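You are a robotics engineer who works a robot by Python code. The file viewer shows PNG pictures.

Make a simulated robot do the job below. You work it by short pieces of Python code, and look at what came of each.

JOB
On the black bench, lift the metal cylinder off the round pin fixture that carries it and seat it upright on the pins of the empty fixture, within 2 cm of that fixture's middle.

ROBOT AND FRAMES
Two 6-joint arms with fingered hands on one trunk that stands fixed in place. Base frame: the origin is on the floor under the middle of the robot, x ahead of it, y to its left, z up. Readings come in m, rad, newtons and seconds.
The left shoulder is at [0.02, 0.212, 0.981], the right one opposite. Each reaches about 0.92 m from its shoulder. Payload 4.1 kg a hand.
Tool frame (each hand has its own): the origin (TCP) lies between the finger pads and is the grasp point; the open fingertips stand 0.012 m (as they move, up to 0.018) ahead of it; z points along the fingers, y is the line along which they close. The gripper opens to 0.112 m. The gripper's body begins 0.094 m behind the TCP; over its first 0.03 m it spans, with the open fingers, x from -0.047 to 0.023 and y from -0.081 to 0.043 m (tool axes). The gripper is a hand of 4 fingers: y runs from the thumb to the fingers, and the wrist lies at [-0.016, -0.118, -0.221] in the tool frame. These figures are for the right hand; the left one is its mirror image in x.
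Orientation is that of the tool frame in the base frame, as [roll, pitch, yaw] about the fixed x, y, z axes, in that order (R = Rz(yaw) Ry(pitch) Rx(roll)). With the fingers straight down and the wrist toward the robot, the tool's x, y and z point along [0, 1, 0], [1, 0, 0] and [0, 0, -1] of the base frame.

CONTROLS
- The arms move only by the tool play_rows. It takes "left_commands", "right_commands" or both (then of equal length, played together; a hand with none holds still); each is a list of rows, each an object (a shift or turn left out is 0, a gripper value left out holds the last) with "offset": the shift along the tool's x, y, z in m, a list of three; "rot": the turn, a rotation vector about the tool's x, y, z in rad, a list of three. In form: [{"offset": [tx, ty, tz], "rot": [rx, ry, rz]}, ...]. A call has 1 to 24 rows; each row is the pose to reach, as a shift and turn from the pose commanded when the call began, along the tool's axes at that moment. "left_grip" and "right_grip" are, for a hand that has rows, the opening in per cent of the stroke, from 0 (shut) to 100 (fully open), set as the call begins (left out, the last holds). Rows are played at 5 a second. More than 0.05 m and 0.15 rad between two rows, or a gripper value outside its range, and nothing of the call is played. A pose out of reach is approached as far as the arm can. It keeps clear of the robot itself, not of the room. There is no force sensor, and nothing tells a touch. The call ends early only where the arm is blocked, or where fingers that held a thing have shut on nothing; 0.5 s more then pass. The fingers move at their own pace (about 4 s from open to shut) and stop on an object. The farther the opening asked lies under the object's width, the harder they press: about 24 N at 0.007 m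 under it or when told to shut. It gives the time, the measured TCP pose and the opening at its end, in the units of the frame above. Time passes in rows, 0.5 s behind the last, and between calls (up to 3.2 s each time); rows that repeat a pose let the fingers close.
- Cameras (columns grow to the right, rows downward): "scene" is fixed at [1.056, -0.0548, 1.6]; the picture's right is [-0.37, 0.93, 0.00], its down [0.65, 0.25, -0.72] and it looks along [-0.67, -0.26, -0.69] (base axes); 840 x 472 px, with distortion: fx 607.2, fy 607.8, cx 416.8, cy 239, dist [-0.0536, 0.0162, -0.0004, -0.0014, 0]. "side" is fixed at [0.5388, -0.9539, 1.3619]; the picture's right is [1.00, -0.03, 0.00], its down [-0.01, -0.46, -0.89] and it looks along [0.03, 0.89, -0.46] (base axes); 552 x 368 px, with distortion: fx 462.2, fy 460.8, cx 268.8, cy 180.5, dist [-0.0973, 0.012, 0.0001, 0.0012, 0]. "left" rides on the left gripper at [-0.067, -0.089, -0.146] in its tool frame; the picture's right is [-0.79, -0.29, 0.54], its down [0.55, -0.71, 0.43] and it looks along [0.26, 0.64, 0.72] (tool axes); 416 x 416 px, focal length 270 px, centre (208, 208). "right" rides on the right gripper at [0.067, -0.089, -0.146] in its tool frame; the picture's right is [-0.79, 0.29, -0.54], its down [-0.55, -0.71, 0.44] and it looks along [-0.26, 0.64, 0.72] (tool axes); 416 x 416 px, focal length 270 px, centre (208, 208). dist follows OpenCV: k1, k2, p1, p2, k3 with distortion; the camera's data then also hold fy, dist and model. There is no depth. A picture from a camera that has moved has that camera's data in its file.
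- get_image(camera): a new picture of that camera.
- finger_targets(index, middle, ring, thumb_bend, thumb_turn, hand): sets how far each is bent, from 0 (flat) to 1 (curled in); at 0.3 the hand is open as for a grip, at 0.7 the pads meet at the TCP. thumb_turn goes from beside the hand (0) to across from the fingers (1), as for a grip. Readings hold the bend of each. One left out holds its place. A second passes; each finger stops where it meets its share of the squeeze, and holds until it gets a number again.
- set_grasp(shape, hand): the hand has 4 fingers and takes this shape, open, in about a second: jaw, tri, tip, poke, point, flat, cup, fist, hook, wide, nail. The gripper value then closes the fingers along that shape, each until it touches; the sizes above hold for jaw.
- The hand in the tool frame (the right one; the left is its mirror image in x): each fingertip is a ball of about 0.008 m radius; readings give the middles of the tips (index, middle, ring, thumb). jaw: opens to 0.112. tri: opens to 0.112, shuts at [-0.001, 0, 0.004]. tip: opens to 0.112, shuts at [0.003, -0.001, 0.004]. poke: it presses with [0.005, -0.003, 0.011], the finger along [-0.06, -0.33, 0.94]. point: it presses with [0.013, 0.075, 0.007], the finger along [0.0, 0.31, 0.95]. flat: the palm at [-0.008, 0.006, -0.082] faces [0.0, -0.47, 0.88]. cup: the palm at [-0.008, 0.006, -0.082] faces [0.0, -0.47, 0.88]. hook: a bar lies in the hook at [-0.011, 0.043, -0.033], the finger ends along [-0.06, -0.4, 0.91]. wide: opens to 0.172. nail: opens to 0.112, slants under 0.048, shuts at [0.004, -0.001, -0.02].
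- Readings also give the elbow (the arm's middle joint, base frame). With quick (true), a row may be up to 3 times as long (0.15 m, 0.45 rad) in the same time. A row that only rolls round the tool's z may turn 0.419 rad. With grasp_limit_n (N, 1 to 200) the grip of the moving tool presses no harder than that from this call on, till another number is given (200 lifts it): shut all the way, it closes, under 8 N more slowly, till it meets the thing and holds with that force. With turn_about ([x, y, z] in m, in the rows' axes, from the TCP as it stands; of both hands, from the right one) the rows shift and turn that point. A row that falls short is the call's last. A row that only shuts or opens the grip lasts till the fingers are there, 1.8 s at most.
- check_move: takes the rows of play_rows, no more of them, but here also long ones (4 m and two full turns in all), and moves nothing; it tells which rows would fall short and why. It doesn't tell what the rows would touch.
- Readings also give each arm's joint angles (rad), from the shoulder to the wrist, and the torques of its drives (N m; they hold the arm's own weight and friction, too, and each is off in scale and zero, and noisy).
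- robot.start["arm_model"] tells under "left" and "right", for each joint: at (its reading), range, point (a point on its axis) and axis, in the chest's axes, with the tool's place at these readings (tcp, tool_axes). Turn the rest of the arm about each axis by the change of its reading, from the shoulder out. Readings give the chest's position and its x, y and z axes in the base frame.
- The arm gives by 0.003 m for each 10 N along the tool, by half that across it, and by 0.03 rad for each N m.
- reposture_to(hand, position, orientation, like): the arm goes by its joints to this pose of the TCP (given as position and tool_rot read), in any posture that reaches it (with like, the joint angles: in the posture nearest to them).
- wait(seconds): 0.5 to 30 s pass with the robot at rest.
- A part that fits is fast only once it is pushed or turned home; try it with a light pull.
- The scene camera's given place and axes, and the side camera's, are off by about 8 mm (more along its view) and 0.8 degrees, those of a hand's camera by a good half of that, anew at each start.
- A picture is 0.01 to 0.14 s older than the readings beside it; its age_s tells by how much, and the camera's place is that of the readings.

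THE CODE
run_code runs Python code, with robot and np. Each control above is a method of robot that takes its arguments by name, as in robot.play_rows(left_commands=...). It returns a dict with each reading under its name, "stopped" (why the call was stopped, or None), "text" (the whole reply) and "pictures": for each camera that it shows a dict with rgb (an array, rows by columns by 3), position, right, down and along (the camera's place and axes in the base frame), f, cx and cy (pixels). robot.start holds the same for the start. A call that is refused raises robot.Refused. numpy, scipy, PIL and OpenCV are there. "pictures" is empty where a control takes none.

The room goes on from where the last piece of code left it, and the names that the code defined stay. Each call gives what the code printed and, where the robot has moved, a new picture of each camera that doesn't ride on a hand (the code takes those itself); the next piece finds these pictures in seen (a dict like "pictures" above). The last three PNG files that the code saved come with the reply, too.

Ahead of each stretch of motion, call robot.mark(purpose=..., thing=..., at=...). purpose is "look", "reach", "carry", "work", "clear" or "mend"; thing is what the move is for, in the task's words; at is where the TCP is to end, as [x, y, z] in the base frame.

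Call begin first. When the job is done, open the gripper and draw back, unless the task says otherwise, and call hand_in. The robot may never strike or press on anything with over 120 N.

Request:
begin()

```text
The code runs in /workdir/runs/start0.
clock: 0.0
left_position: [0.4636, -0.0144, 1.1176]
left_tool_rot: [3.14, 0.002, 1.105]
left_finger_gap: 0.1115
left_shape: jaw
left_bend: [0.3, 0.3, 0.3, 0.3, 0.97]
left_fingertips: [[-0.0123, 0.0628, 0.0032], [0.0114, 0.0638, 0.0039], [0.0338, 0.0644, 0.0], [0.0, -0.0638, 0.0014]]
left_joint angles: [-0.787, 0.325, 0.0, 1.698, -0.581, 0.798, 0.562]
left_joint torques: [-3.74, -10.3, -0.04, -7.44, -1.14, -0.85, 0.0]
left_elbow: [0.1262, 0.2262, 1.3371]
right_position: [0.4036, -0.4586, 1.1511]
right_tool_rot: [-3.141, -0.001, 1.103]
right_finger_gap: 0.1114
right_shape: jaw
right_bend: [0.3, 0.3, 0.3, 0.3, 0.97]
right_fingertips: [[0.0121, 0.0636, 0.0041], [-0.011, 0.0641, 0.0043], [-0.0333, 0.064, -0.0002], [-0.0004, -0.064, 0.0018]]
right_joint angles: [0.045, -0.124, 0.0, 1.719, -0.663, 0.955, 0.539]
right_joint torques: [-2.7, -6.63, 1.19, -5.53, -1.13, -0.86, -0.09]
right_elbow: [0.0111, -0.341, 1.3337]
chest position: [0.0014, 0.0007, 0.9811]
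chest axes: [[1.0, 0.0, 0.0], [0.0, 1.0, 0.0], [0.0, 0.0, 1.0]]
at 0 s; pictures: scene, side
```

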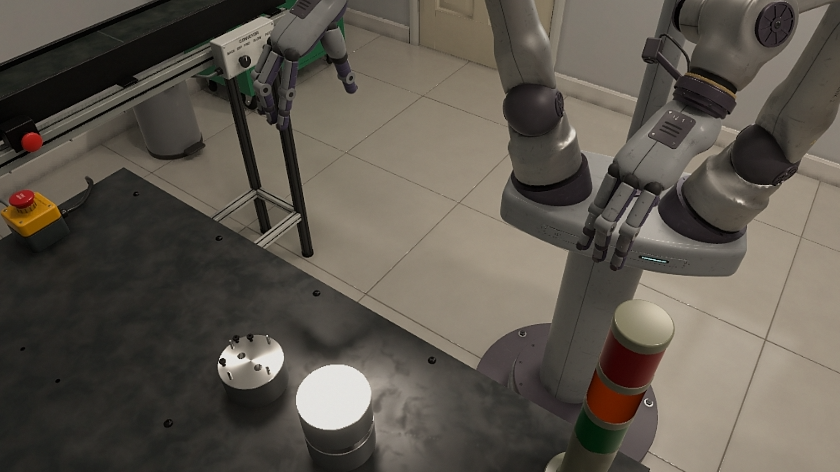

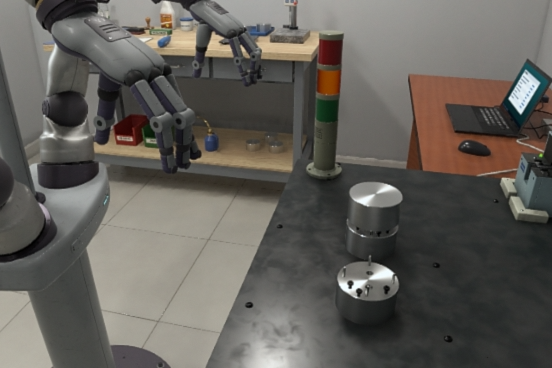

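```python
import cv2, json
from PIL import Image
print(robot.start.keys())
print(robot.start['arm_model'])
pics={}
for c in ['scene','side','left','right']:
    r=robot.get_image(camera=c)
    p=r['pictures'][c]; pics[c]=p
    print(c,{k:v for k,v in p.items() if k!='rgb'})
def crop(p,x0,y0,x1,y1,s,name):
    im=cv2.resize(np.asarray(p['rgb'])[y0:y1,x0:x1],None,fx=s,fy=s,interpolation=cv2.INTER_CUBIC)
    Image.fromarray(im).save(name)
crop(pics['scene'],200,310,400,472,6,'a.png')
crop(pics['side'],310,170,430,335,7,'b.png')
Image.fromarray(np.hstack([pics['left']['rgb'],pics['right']['rgb']])).resize((1664,832)).save('c.png')
```

```text
dict_keys(['stopped', 'text', 'clock', 'left_position', 'left_tool_rot', 'left_finger_gap', 'left_shape', 'left_bend', 'left_fingertips', 'left_joint angles', 'left_joint torques', 'left_elbow', 'right_position', 'right_tool_rot', 'right_finger_gap', 'right_shape', 'right_bend', 'right_fingertips', 'right_joint angles', 'right_joint torques', 'right_elbow', 'chest position', 'chest axes', 'pictures', 'arm_model'])
{'left': {'at': [-0.78679, 0.32411, 0.0, 1.69855, -0.58189, 0.79814, 0.56269], 'range': [[-2.25147, 2.25147], [-1.46608, 2.05949], [0.0, 0.0], [0.03491, 2.56563], [-2.86234, 2.86234], [-2.00713, 2.00713], [-3.00197, 3.00197]], 'point': [[0.02, 0.1566, -0.1514], [0.02, 0.2119, 0.0], [0.0451, 0.2246, 0.1081], [0.128, 0.2272, 0.3577], [0.1963, 0.1606, 0.3751], [0.3652, 0.0531, 0.3585], [0.4029, 0.034, 0.3026]], 'axis': [[0.0, 0.3429, 0.9394], [0.7081, 0.6633, -0.2421], [0.0, 0.0, 0.0], [0.7081, 0.6633, -0.2421], [-0.6353, 0.7481, 0.1917], [0.761, 0.5641, 0.3205], [-0.5377, 0.272, 0.7981]], 'slides': [False, False, False, False, False, False, False], 'tcp': [0.4634, -0.0152, 0.1373], 'tool_axes': [[0.45, 0.893, -0.0012], [0.893,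 -0.45, 0.001], [0.0003, -0.0015, -1.0]]}, 'right': {'at': [0.04485, -0.12322, 0.0, 1.72002, -0.66392, 0.95487, 0.53843], 'range': [[-2.25147, 2.25147], [-1.46608, 2.05949], [0.0, 0.0], [0.03491, 2.56563], [-2.86234, 2.86234], [-2.00713, 2.00713], [-3.00197, 3.00197]], 'point': [[0.02, -0.1566, -0.1514], [0.02, -0.2119, 0.0], [0.0063, -0.2493, 0.1043], [0.0103, -0.3397, 0.3513], [0.101, -0.3552, 0.3819], [0.2905, -0.421, 0.3936], [0.3281, -0.4399, 0.3377]], 'axis': [[0.0, 0.3429, -0.9394], [0.0448, 0.9384, 0.3426], [0.0, 0.0, 0.0], [0.0448, 0.9384, 0.3426], [0.9987, -0.0332, -0.0398], [0.0193, 0.951, -0.3086], [0.5377, -0.2701, -0.7987]], 'slides': [False, False, False, False, False, False, False], 'tcp': [0.4035, -0.4593, 0.1722], 'tool_axes': [[0.4488, 0.8936, 0.0], [0.8936, -0.4488, -0.0001], [-0.0001, 0.0001, -1.0]]}}
scene {'position': array([ 1.056 , -0.0548,  1.6   ]), 'right': array([-0.3651,  0.931 ,  0.    ]), 'down': array([ 0.6464,  0.2535, -0.7196]), 'along': array([-0.67  , -0.2627, -0.6944]), 'f': 607.2, 'cx': 416.8, 'cy': 239.0, 'fy': 607.8, 'dist': array([-0.0536,  0.0162, -0.0004, -0.0014,  0.    ]), 'model': 'radial', 'age_s': 0.086}
side {'position': array([ 0.5388, -0.9539,  1.3619]), 'right': array([ 0.9996, -0.0289,  0.    ]), 'down': array([-0.0132, -0.4564, -0.8897]), 'along': array([ 0.0257,  0.8893, -0.4566]), 'f': 462.2, 'cx': 268.8, 'cy': 180.5, 'fy': 460.8, 'dist': array([-0.0973,  0.012 ,  0.0001,  0.0012,  0.    ]), 'model': 'radial', 'age_s': 0.086}
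left {'position': array([ 0.3542, -0.0361,  1.2643]), 'right': array([-0.6127, -0.5788, -0.5382]), 'down': array([-0.3848,  0.8133, -0.4366]), 'along': array([ 0.6904, -0.0604, -0.721 ]), 'f': 270.1, 'cx': 208.0, 'cy': 208.0, 'age_s': 0.114}
right {'position': array([ 0.3549, -0.3599,  1.2979]), 'right': array([-0.099 , -0.8368,  0.5385]), 'down': array([-0.8835, -0.1751, -0.4344]), 'along': array([ 0.4578, -0.5188, -0.7221]), 'f': 270.1, 'cx': 208.0, 'cy': 208.0, 'age_s': 0.111}
at 0 s; pictures: a.png, b.png, c.png
```

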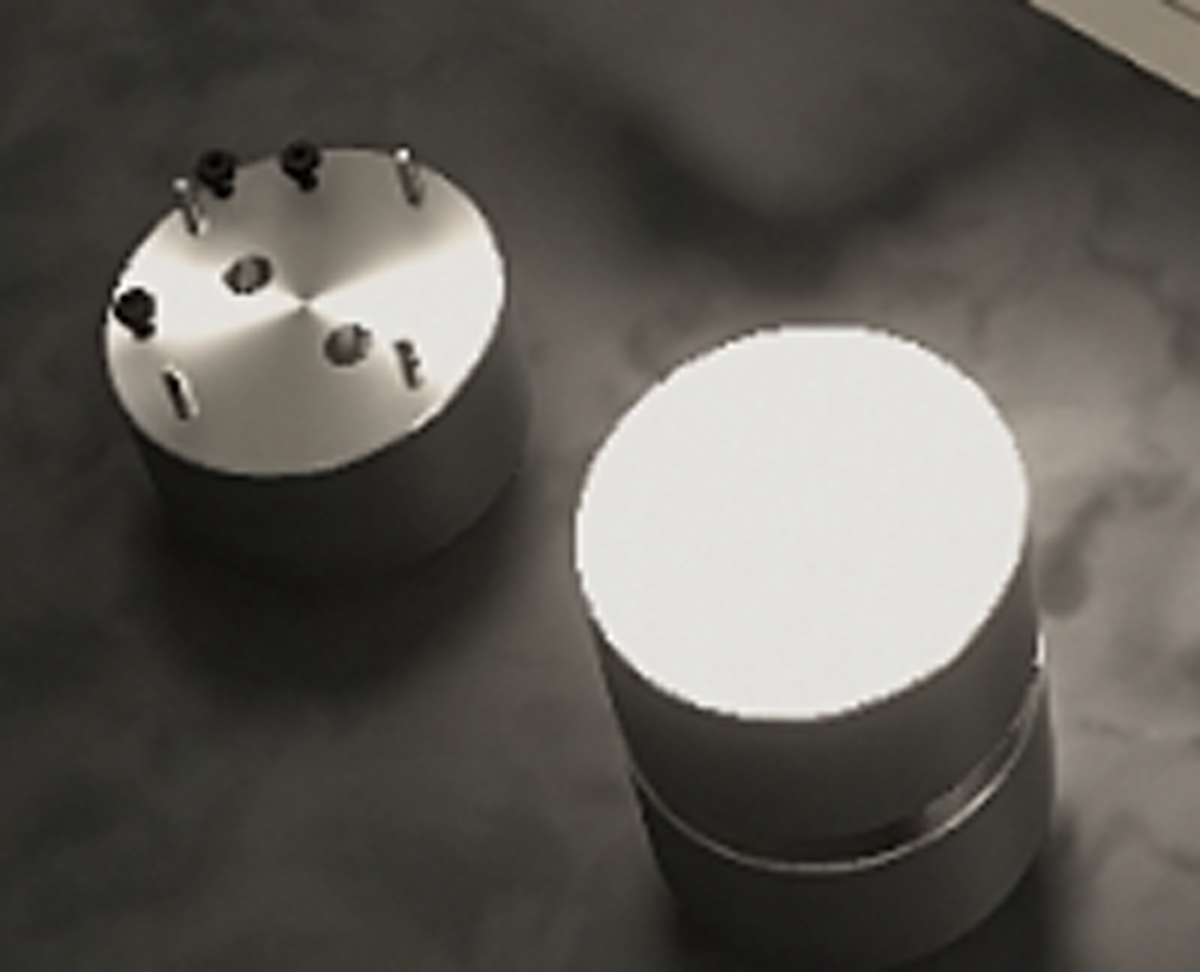

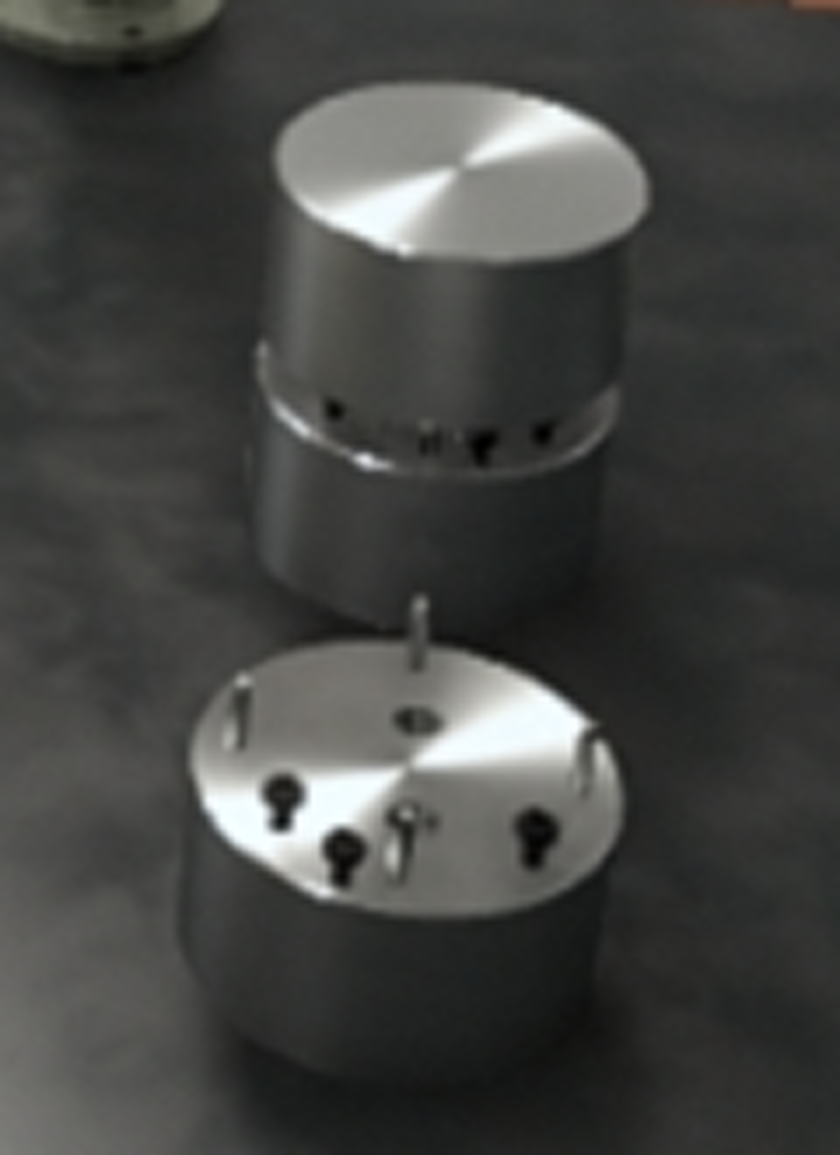

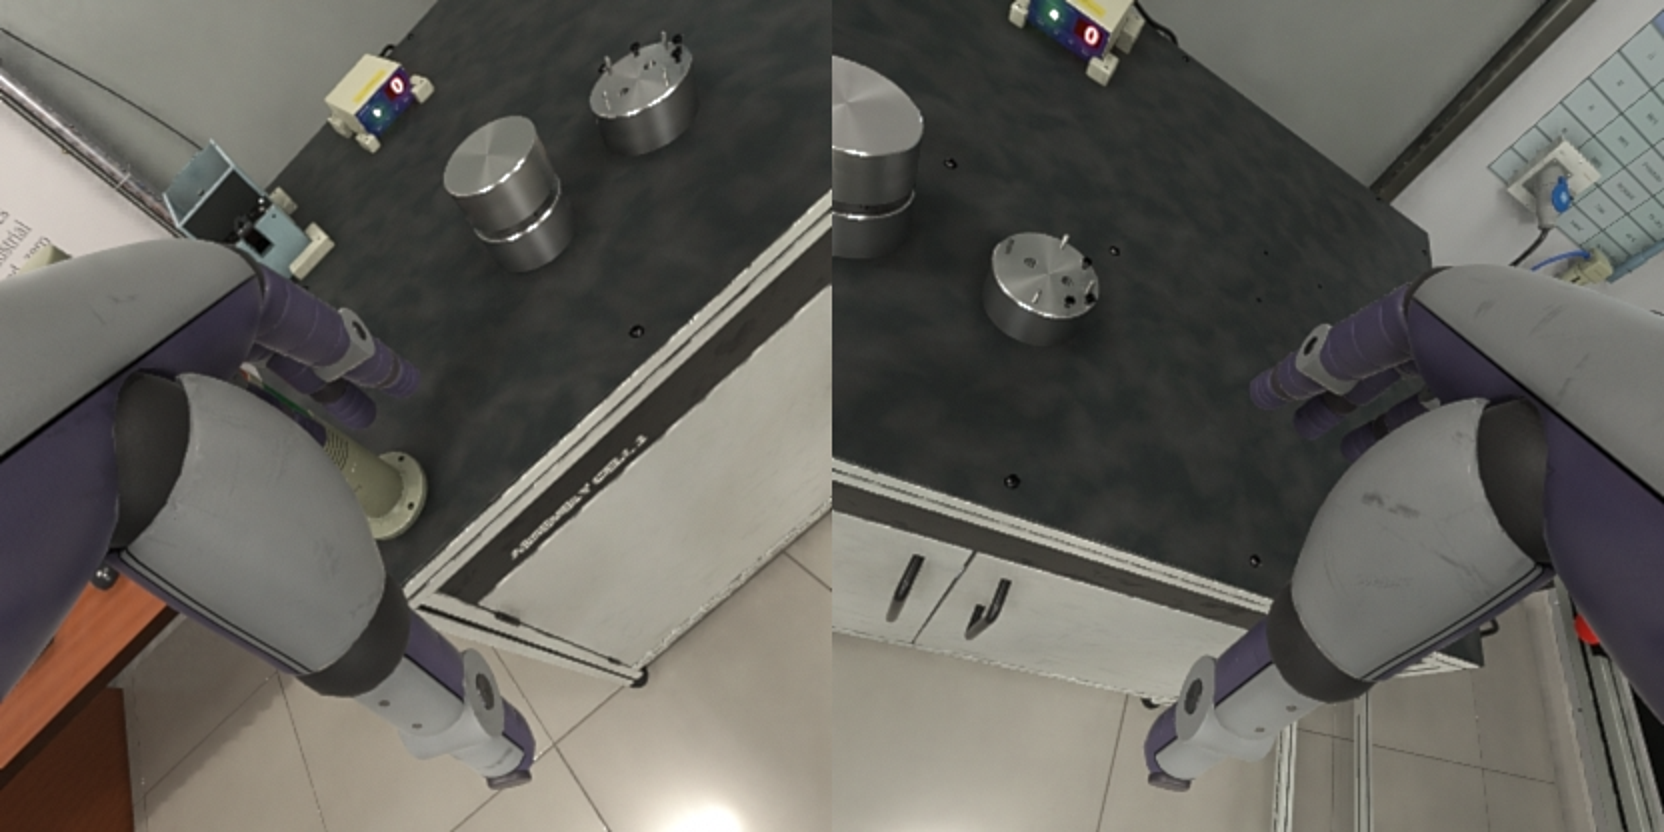

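```python
from scipy.spatial.transform import Rotation as Rot
from scipy.optimize import least_squares
def K(p): return np.array([[p['f'],0,p['cx']],[0,p.get('fy',p['f']),p['cy']],[0,0,1.]])
def D(p): return np.array(p.get('dist',np.zeros(5)),float)
def RC(p): return np.array([p['right'],p['down'],p['along']],float)
def ray(p,uv):
    n=cv2.undistortPoints(np.array([[uv]],float),K(p),D(p))[0,0]
    d=RC(p).T@np.array([n[0],n[1],1]); return np.array(p['position'],float),d/np.linalg.norm(d)
def proj(p,X):
    X=np.atleast_2d(X).astype(float); Xc=(X-p['position'])@RC(p).T
    return cv2.projectPoints(Xc,np.zeros(3),np.zeros(3),K(p),D(p))[0][:,0]
def tri(obs):
    A=np.zeros((3,3));b=np.zeros(3)
    for p,uv in obs:
        o,d=ray(p,uv);M=np.eye(3)-np.outer(d,d);A+=M;b+=M@o
    X=np.linalg.solve(A,b)
    return X,[np.round(proj(p,X)[0]-uv,1) for p,uv in obs]
def onz(p,uv,z):
    o,d=ray(p,uv);return o+d*(z-o[2])/d[2]
S=lambda x,y:(pics['scene'],(200+x/6,310+y/6))
Sd=lambda x,y:(pics['side'],(310+x/7,170+y/7))
L=lambda x,y:(pics['left'],(x/2,y/2))
R_=lambda x,y:(pics['right'],((x-832)/2,y/2))
print('fix',tri([S(305,307),Sd(412,768)]), tri([S(305,307),Sd(412,768),L(641,78),R_(1048,273)]))
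print('cyl',tri([S(803,518),Sd(461,168)]), tri([S(803,518),Sd(461,168),L(490,153),R_(848,102)]))
crop(pics['left'],210,5,360,145,7,'a.png')
crop(pics['right'],0,20,150,180,7,'b.png')
```

```text
fix (array([ 0.70187787, -0.42917836,  0.92591755]), [array([ 1.1, -0.9]), array([1.1, 0.5])]) (array([ 0.69648429, -0.43543992,  0.92563013]), [array([-0.7, -5.3]), array([-1.6,  3.5]), array([-3.5,  3.8]), array([ 0.5, -2.3])])
cyl (array([ 0.74019462, -0.28002409,  0.9868162 ]), [array([ 1. , -0.9]), array([0.8, 0.4])]) (array([ 0.73594548, -0.28608842,  0.98533516]), [array([-1.9, -4.9]), array([-0.9,  2.9]), array([-2.7,  2.9]), array([ 0.1, -2.6])])
at 0 s; pictures: a.png, b.png
```

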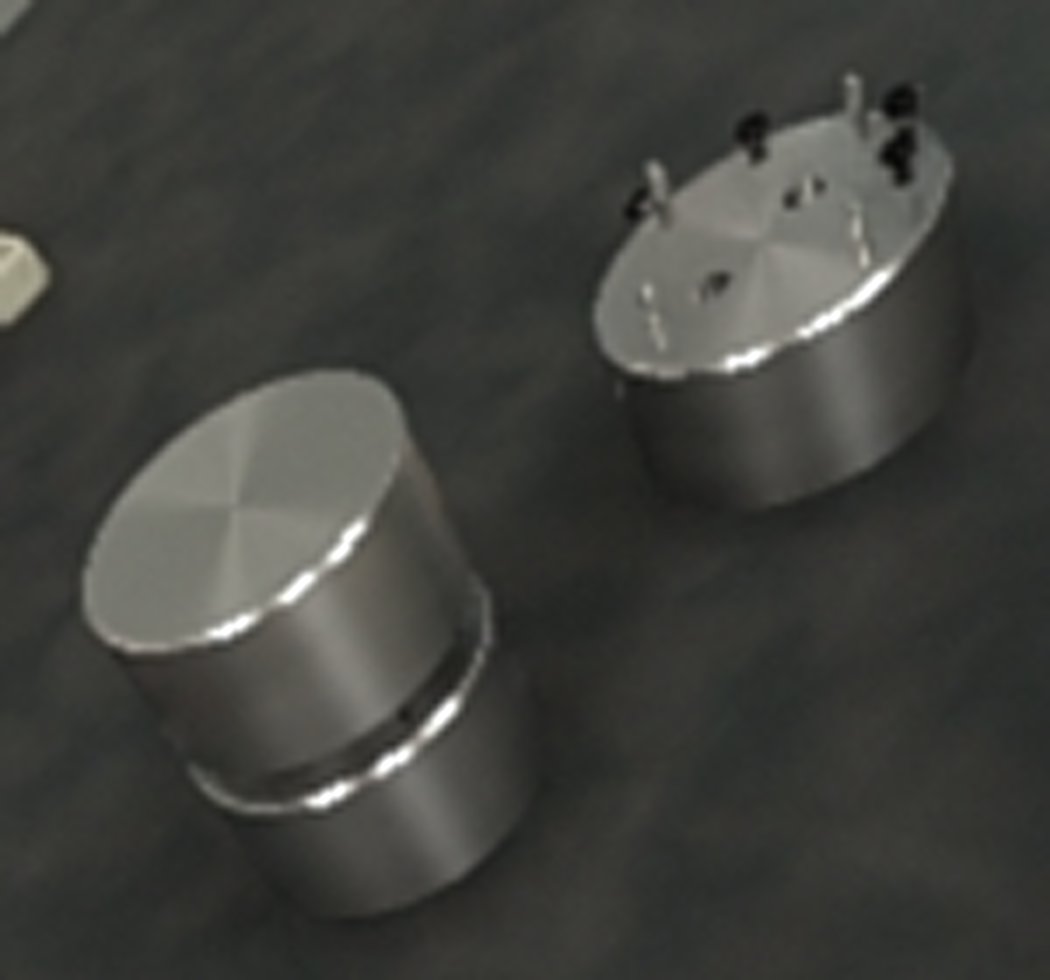

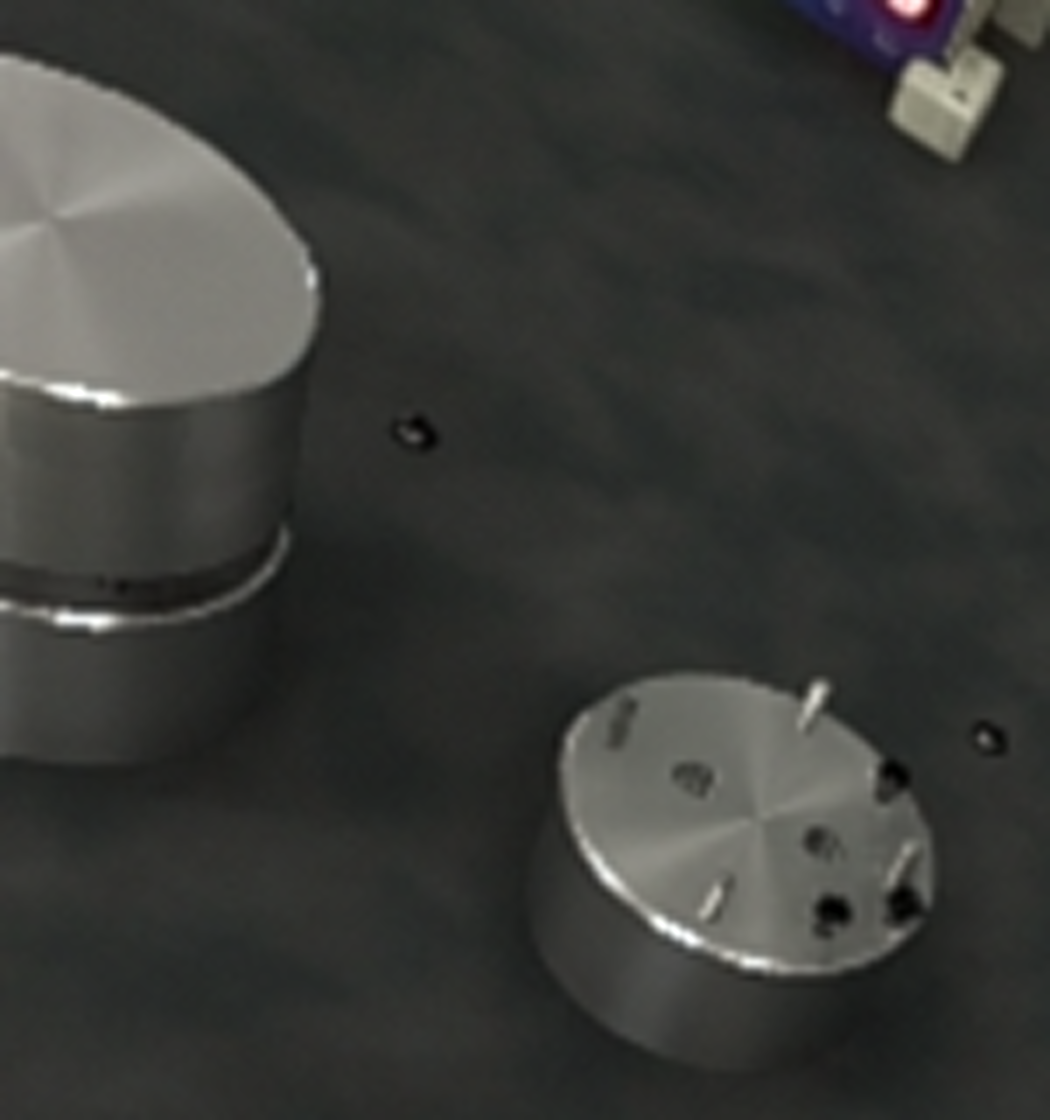

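```python
L7=lambda x,y:(210+x/7,5+y/7); R7=lambda x,y:(x/7,20+y/7); S6=lambda x,y:(200+x/6,310+y/6); D7=lambda x,y:(310+x/7,170+y/7)
feat={
'fix':dict(scene=S6(305,307),side=D7(412,768),left=L7(762,241),right=R7(757,815)),
'cyl':dict(scene=S6(803,515),side=D7(461,168),left=L7(236,510),right=R7(52,218)),
'At':dict(scene=S6(403,343),side=D7(421,598),left=L7(647,287),right=R7(632,700)),
'Ab':dict(scene=S6(414,386),side=D7(417,668),left=L7(662,350),right=R7(613,748)),
'Bt':dict(scene=S6(172,372),side=D7(592,728),left=L7(654,162),right=R7(823,682)),
'Bb':dict(scene=S6(187,417),side=D7(583,793),left=L7(664,224),right=R7(803,729)),
'Ct':dict(scene=S6(181,187),side=D7(405,812),left=L7(852,75),right=R7(915,842)),
'Cb':dict(scene=S6(197,233),side=D7(398,880),left=L7(858,137),right=R7(890,885)),
'Dt':dict(scene=S6(403,155),side=D7(242,678),left=L7(856,203),right=R7(728,877)),
'Db':dict(scene=S6(415,203),side=D7(235,748),left=L7(866,265),right=R7(706,918)),
's1':dict(scene=(431.5,360.5),side=(249,305),left=(318.5,165.5),right=(89.5,240.5)),
's2':dict(scene=(316.5,293.5),right=(211.5,280.5)),
's3':dict(scene=(168.5,423.5),side=(448,339),right=R7(989,738)),
's4':dict(side=(436,265.5),right=R7(415,433)),
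}
for k,v in feat.items(): print(k,tri([(pics[c],uv) for c,uv in v.items()]))
st=robot.start
def pose(r,h): return np.array(r[h+'_position']),Rot.from_euler('xyz',r[h+'_tool_rot']).as_matrix()
ims=[]
for c,box,s in [('scene',(230,20,380,150),5),('scene',(560,170,710,300),5),('side',(70,70,220,200),5),('side',(150,0,300,130),5)]:
    x0,y0,x1,y1=box
    im=cv2.resize(np.asarray(pics[c]['rgb'])[y0:y1,x0:x1],None,fx=s,fy=s,interpolation=cv2.INTER_CUBIC)
    for h in ['left','right']:
        P,Rm=pose(st,h)
        for t in st[h+'_fingertips']:
            X=P+Rm@np.array(t); u=proj(pics[c],X)[0]
            rr=0.008*pics[c]['f']/((X-pics[c]['position'])@pics[c]['along'])
            cv2.circle(im,(int((u[0]-x0)*s),int((u[1]-y0)*s)),int(rr*s),(0,255,0),1)
    ims.append(im)
Image.fromarray(np.vstack([np.hstack(ims[:2]),np.hstack(ims[2:])])).save('a.png')
```

```text
fix (array([ 0.69724339, -0.4349824 ,  0.92580624]), [array([-0.7, -4.9]), array([-1.2,  3.2]), array([-2.3,  3.5]), array([ 0.1, -2.7])])
cyl (array([ 0.73629616, -0.2850562 ,  0.98504078]), [array([-1.2, -3.8]), array([-0.9,  2.8]), array([-1.8,  2.1]), array([-0.2, -3.1])])
At (array([ 0.70534347, -0.40110509,  0.94270664]), [array([-0.6, -5.6]), array([-0.8,  3.9]), array([-2.4,  3.3]), array([-0.3, -3.3])])
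Ab (array([ 0.70595784, -0.40103475,  0.92457223]), [array([-0.2, -4.4]), array([-1.1,  3.5]), array([-2. ,  2.6]), array([-0. , -3.1])])
Bt (array([ 0.73086243, -0.44409765,  0.94271906]), [array([-1.3, -5.4]), array([-1. ,  3.1]), array([-2.1,  4. ]), array([ 0. , -2.7])])
Bb (array([ 0.73155993, -0.44373843,  0.92529185]), [array([-0.9, -4.8]), array([-0.9,  3.2]), array([-1.4,  3.3]), array([-0.2, -3.2])])
Ct (array([ 0.68776722, -0.46888685,  0.94299252]), [array([-0.2, -5.6]), array([-0.4,  3.4]), array([-2.5,  4.1]), array([ 0.1, -2.4])])
Cb (array([ 0.68835567, -0.46855303,  0.92583641]), [array([-0.2, -5.2]), array([-0.3,  3. ]), array([-1.8,  4.1]), array([ 0.3, -2.9])])
Dt (array([ 0.66184774, -0.42652976,  0.9426337 ]), [array([ 0.1, -5.1]), array([-1.1,  3.9]), array([-2.7,  3.4]), array([ 0.2, -3.1])])
Db (array([ 0.66242888, -0.42635592,  0.92508147]), [array([ 0.2, -4.9]), array([-0.7,  3.3]), array([-2.4,  3.5]), array([ 0.4, -2.8])])
s1 (array([ 0.55172026, -0.31526156,  0.80904754]), [array([-51.8,  -9. ]), array([ 16.7, -12.7]), array([ 49.7, -16. ]), array([-87.4, -12.8])])
s2 (array([ 0.46962952, -0.54386099,  0.86456564]), [array([-41.4, -39.1]), array([-56.7,  -2.7])])
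s3 (array([ 0.79994506, -0.507666  ,  0.87559578]), [array([ 0. , -2.2]), array([-0.5,  3.3]), array([-1.5, -2.3])])
s4 (array([ 0.83527361, -0.34645118,  0.88025874]), [array([-1.8,  2.1]), array([-0.2, -2.7])])
at 0 s; pictures: a.png
```

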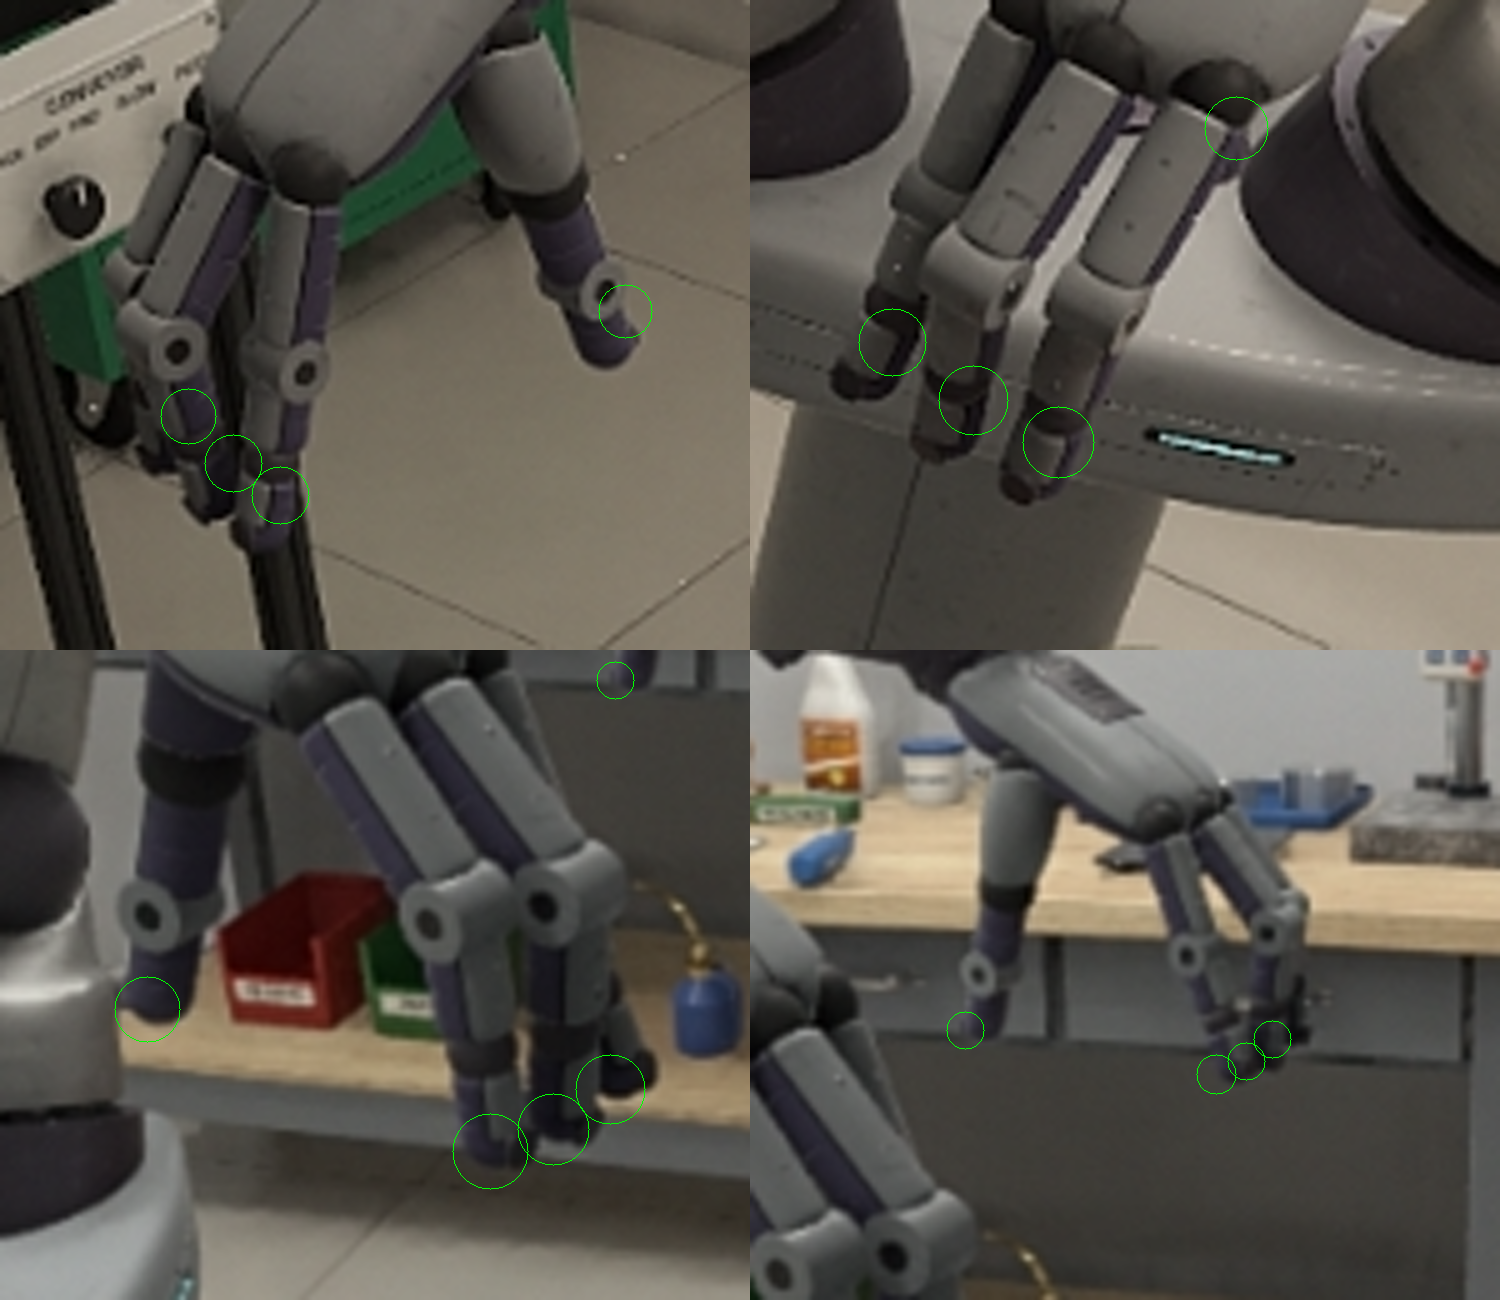

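```python
ims=[]
for c,box,s in [('right',(190,150,290,250),7),('right',(130,316,230,416),7),('left',(140,140,240,240),7),('left',(190,316,290,416),7)]:
    x0,y0,x1,y1=box
    im=cv2.resize(np.asarray(pics[c]['rgb'])[y0:y1,x0:x1],None,fx=s,fy=s,interpolation=cv2.INTER_CUBIC)
    im=(255*(im/255.)**0.6).astype(np.uint8)
    h=c
    P,Rm=pose(st,h)
    for t in st[h+'_fingertips']:
        X=P+Rm@np.array(t); u=proj(pics[c],X)[0]
        rr=0.008*pics[c]['f']/((X-pics[c]['position'])@pics[c]['along'])
        cv2.circle(im,(int((u[0]-x0)*s),int((u[1]-y0)*s)),int(rr*s),(0,255,0),1)
        print(c,u)
    ims.append(im)
Image.fromarray(np.vstack([np.hstack(ims[:2]),np.hstack(ims[2:])])).save('a.png')
```

```text
right [214.49255627 193.25129365]
right [236.12700678 208.63036954]
right [259.4548757  220.99873667]
right [168.55638886 371.17274904]
right [214.49255627 193.25129365]
right [236.12700678 208.63036954]
right [259.4548757  220.99873667]
right [168.55638886 371.17274904]
left [199.03671959 195.19488004]
left [177.0922864  210.78067679]
left [154.06339599 222.83750693]
left [243.72360409 372.95454141]
left [199.03671959 195.19488004]
left [177.0922864  210.78067679]
left [154.06339599 222.83750693]
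left [243.72360409 372.95454141]
at 0 s; pictures: a.png
```

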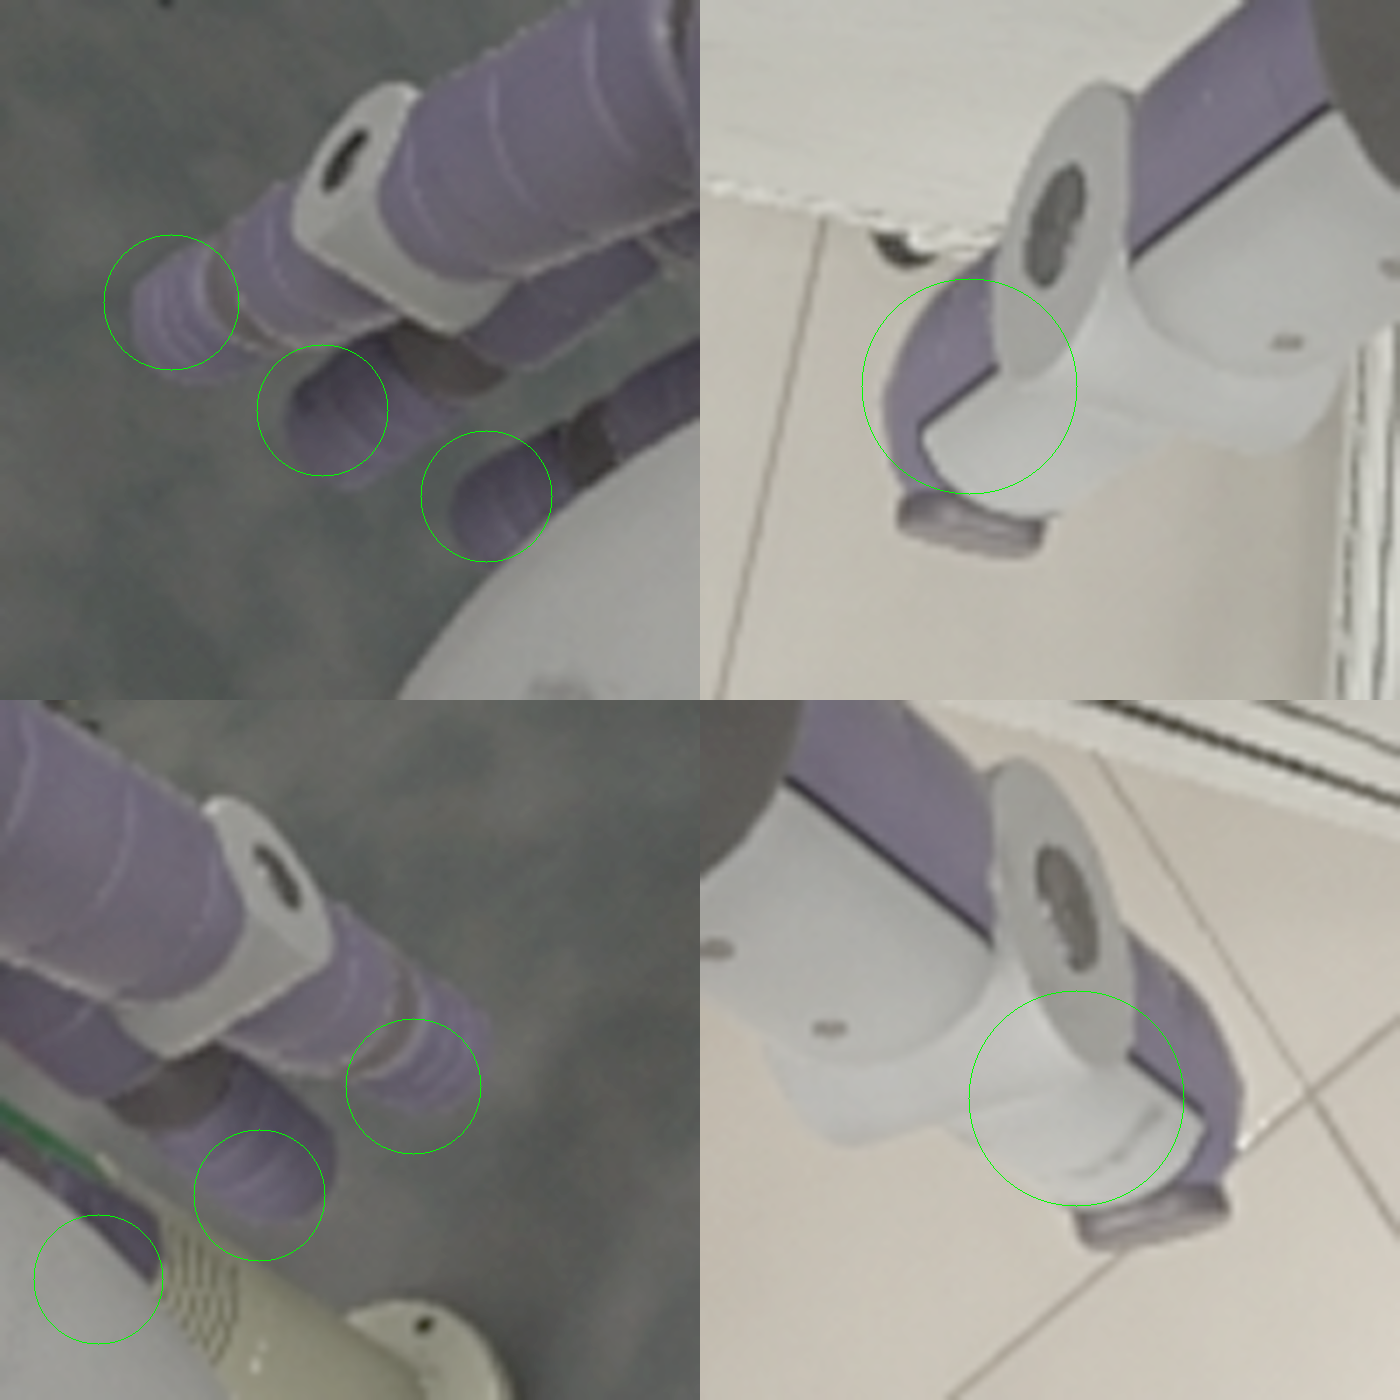

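```python
feat['s1']=dict(scene=(431.5,360.5),side=(280,226.5),left=(318.5,165.5))
feat['s2']=dict(scene=(316.5,293.5),side=(249,305),right=(89.5,240.5))
feat['s5']=dict(scene=(219.3,238.5),right=(211.5,280.5))
def tip(h,i,r=st):
    P,Rm=pose(r,h); return P+Rm@np.array(r[h+'_fingertips'][i])
known=[('scene',tip('right',3),(230+607/5,20+338/5)),('scene',tip('right',0),(230+262/5,20+522/5)),('scene',tip('right',1),(230+213/5,20+494/5)),
('scene',tip('left',0),(560+117/5,170+367/5)),('scene',tip('left',1),(560+195/5,170+426/5)),('scene',tip('left',2),(560+283/5,170+470/5)),
('side',tip('right',3),(70+160/5,70+342/5)),('side',tip('right',2),(70+497/5,70+483/5)),('side',tip('right',1),(70+560/5,70+463/5)),('side',tip('right',0),(70+622/5,70+418/5)),
('side',tip('left',3),(150+230/5,368/5)),
('right',tip('right',0),(190+198/7,150+320/7)),('right',tip('right',1),(190+350/7,150+425/7)),('right',tip('right',2),(190+512/7,150+515/7)),('right',tip('right',3),(130+290/7,316+405/7)),
('left',tip('left',0),(140+425/7,140+345/7)),('left',tip('left',1),(140+273/7,140+455/7)),('left',tip('left',3),(190+435/7,316+400/7))]
cams=['scene','side','left','right']
def corr(p,d):
    q=dict(p); R0=RC(p); q['position']=np.array(p['position'])+R0.T@d[:3]
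    R1=Rot.from_rotvec(d[3:]).as_matrix()@R0
    q['right'],q['down'],q['along']=R1; return q
names=list(feat)
X0=np.array([tri([(pics[c],uv) for c,uv in feat[k].items()])[0] for k in names])
def res(x):
    d=x[:24].reshape(4,6);X=x[24:].reshape(-1,3)
    P={c:corr(pics[c],d[i]) for i,c in enumerate(cams)}
    r=[]
    for k,Xi in zip(names,X):
        for c,uv in feat[k].items(): r+=list((proj(P[c],Xi)[0]-uv)/0.5)
    for c,Xi,uv in known: r+=list((proj(P[c],Xi)[0]-uv)/1.5)
    for i in range(4):
        s=1 if i<2 else .6
        r+=list(d[i,:3]/(s*np.array([.005,.005,.008])))+list(d[i,3:]/(s*.009))
    ix=names.index
    for a in 'ABCD':
        r.append((X[ix(a+'b'),2]-X[ix('fix'),2])/.0007)
    for a in '2345': r.append((X[ix('s'+a),2]-X[ix('s1'),2])/.001)
    return np.array(r)
sol=least_squares(res,np.r_[np.zeros(24),X0.ravel()],x_scale=.01)
dC=dict(zip(cams,sol.x[:24].reshape(4,6)));XX=dict(zip(names,sol.x[24:].reshape(-1,3)))
np.set_printoptions(precision=4,suppress=True)
print(sol.cost,dC)
for k in XX: print(k,XX[k])
cov=np.linalg.inv(sol.jac.T@sol.jac);print(np.sqrt(np.diag(cov))[24:30])
PC={c:corr(pics[c],dC[c]) for c in cams}
zc=XX['cyl'][2]
for uv in [S6(576,535),S6(1029,495),S6(830,325),S6(780,720)]: X=onz(PC['scene'],uv,zc);print(X,np.linalg.norm((X-XX['cyl'])[:2]))
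for uv in [D7(275,160),D7(651,190),D7(430,82),D7(500,260)]: X=onz(PC['side'],uv,zc);print(X,np.linalg.norm((X-XX['cyl'])[:2]))
for uv in [S6(103,340),S6(505,280),S6(270,476)]: X=onz(PC['scene'],uv,XX['fix'][2]);print(X,np.linalg.norm((X-XX['fix'])[:2]))
```

```text
22.30777095287584 {'scene': array([ 0.0015, -0.0036, -0.0028, -0.0041, -0.0048, -0.0045]), 'side': array([0.0021, 0.0024, 0.0045, 0.0031, 0.0095, 0.0021]), 'left': array([-0.0026,  0.0034,  0.0062,  0.0022, -0.0014, -0.0051]), 'right': array([-0.002 , -0.0006, -0.0002, -0.0059,  0.0023,  0.0035])}
fix [ 0.6941 -0.4313  0.9248]
cyl [ 0.7321 -0.2816  0.9843]
At [ 0.7021 -0.3975  0.9419]
Ab [ 0.7026 -0.3974  0.9243]
Bt [ 0.7276 -0.4403  0.942 ]
Bb [ 0.7282 -0.44    0.9247]
Ct [ 0.6848 -0.4652  0.9423]
Cb [ 0.6854 -0.4649  0.925 ]
Dt [ 0.659  -0.4229  0.942 ]
Db [ 0.6595 -0.4228  0.9246]
s1 [ 0.5749 -0.2158  0.8789]
s2 [ 0.5206 -0.4288  0.8788]
s3 [ 0.7948 -0.5058  0.8785]
s4 [ 0.8326 -0.3427  0.8786]
s5 [ 0.469  -0.647   0.8788]
[0.0011 0.0011 0.0012 0.0011 0.001  0.0012]
[ 0.7518 -0.3206  0.9843] 0.04367666748594184
[ 0.7118 -0.2423  0.9843] 0.04419482141604265
[ 0.6901 -0.2962  0.9843] 0.04448234732438498
[ 0.7726 -0.2659  0.9843] 0.0434977583928565
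[ 0.6879 -0.2774  0.9843] 0.0443409140483392
[ 0.7747 -0.2944  0.9843] 0.04450053019134456
[ 0.734  -0.238   0.9843] 0.04364438755980675
[ 0.731  -0.3257  0.9843] 0.04412172584578595
[ 0.7177 -0.4686  0.9248] 0.044110782646238134
[ 0.6708 -0.3931  0.9248] 0.044769312768443974
[ 0.7341 -0.4148  0.9248] 0.04321509729187729
at 0 s; pictures: none, as the robot has not moved
```

```python
def overlay(p,box,s,circs,gamma=0.7,pts=[]):
    x0,y0,x1,y1=box
    im=cv2.resize(np.asarray(p['rgb'])[y0:y1,x0:x1],None,fx=s,fy=s,interpolation=cv2.INTER_CUBIC)
    im=(255*(im/255.)**gamma).astype(np.uint8)
    t=np.linspace(0,2*np.pi,60,endpoint=False)
    for (c,z,r,col) in circs:
        for u in proj(p,np.c_[c[0]+r*np.cos(t),c[1]+r*np.sin(t),z+0*t]):
            cv2.circle(im,(int((u[0]-x0)*s),int((u[1]-y0)*s)),1,col,-1)
    for X in pts:
        u=proj(p,X)[0]; rr=0.008*p['f']/((X-p['position'])@p['along'])
        cv2.circle(im,(int((u[0]-x0)*s),int((u[1]-y0)*s)),int(rr*s),(0,255,0),1)
    return im
C=XX['cyl'];F=XX['fix']
circs=[(C,C[2],.044,(255,0,0)),(C,.943,.044,(255,255,0)),(C,F[2],.044,(0,255,0)),(C,.876,.044,(0,255,255)),(F,F[2],.044,(0,255,0)),(F,.876,.044,(0,255,255))]
Image.fromarray(overlay(PC['side'],(310,170,430,335),7,circs)).save('a.png')
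Image.fromarray(overlay(PC['left'],(210,5,360,145),7,circs)).save('b.png')
cmdP,cmdR=pose(st,'right')
def Ryaw(y): return Rot.from_euler('xyz',[np.pi,0,y]).as_matrix()
def rows_of(poses):
    return [dict(offset=(cmdR.T@(np.array(P)-cmdP)).tolist(),rot=Rot.from_matrix(cmdR.T@Rm).as_rotvec().tolist()) for P,Rm in poses]
for yaw in [1.103,1.3]:
    Rg=Ryaw(yaw)
    print(robot.check_move(right_commands=rows_of([([C[0],C[1],1.03],Rg),([C[0],C[1],.96],Rg),([C[0],C[1],1.01],Rg),([F[0],F[1],1.01],Rg),([F[0],F[1],.96],Rg),([F[0],F[1],1.06],Rg)]))['text'])
```

```text
every row is in reach
right fingertips at the last pose, as now bent (base frame): [[0.756, -0.449, 1.058], [0.746, -0.47, 1.058], [0.736, -0.491, 1.062], [0.637, -0.403, 1.06]]
right hand would fall short: row 6 (row 6: the arm is stretched; short by 0.005 m and 0.0 rad; another posture of the arm reaches the last pose)
right fingertips at the last pose, as now bent (base frame): [[0.758, -0.437, 1.058], [0.753, -0.459, 1.058], [0.747, -0.481, 1.062], [0.632, -0.414, 1.06]]
at 0 s; pictures: scene, side, a.png, b.png
```

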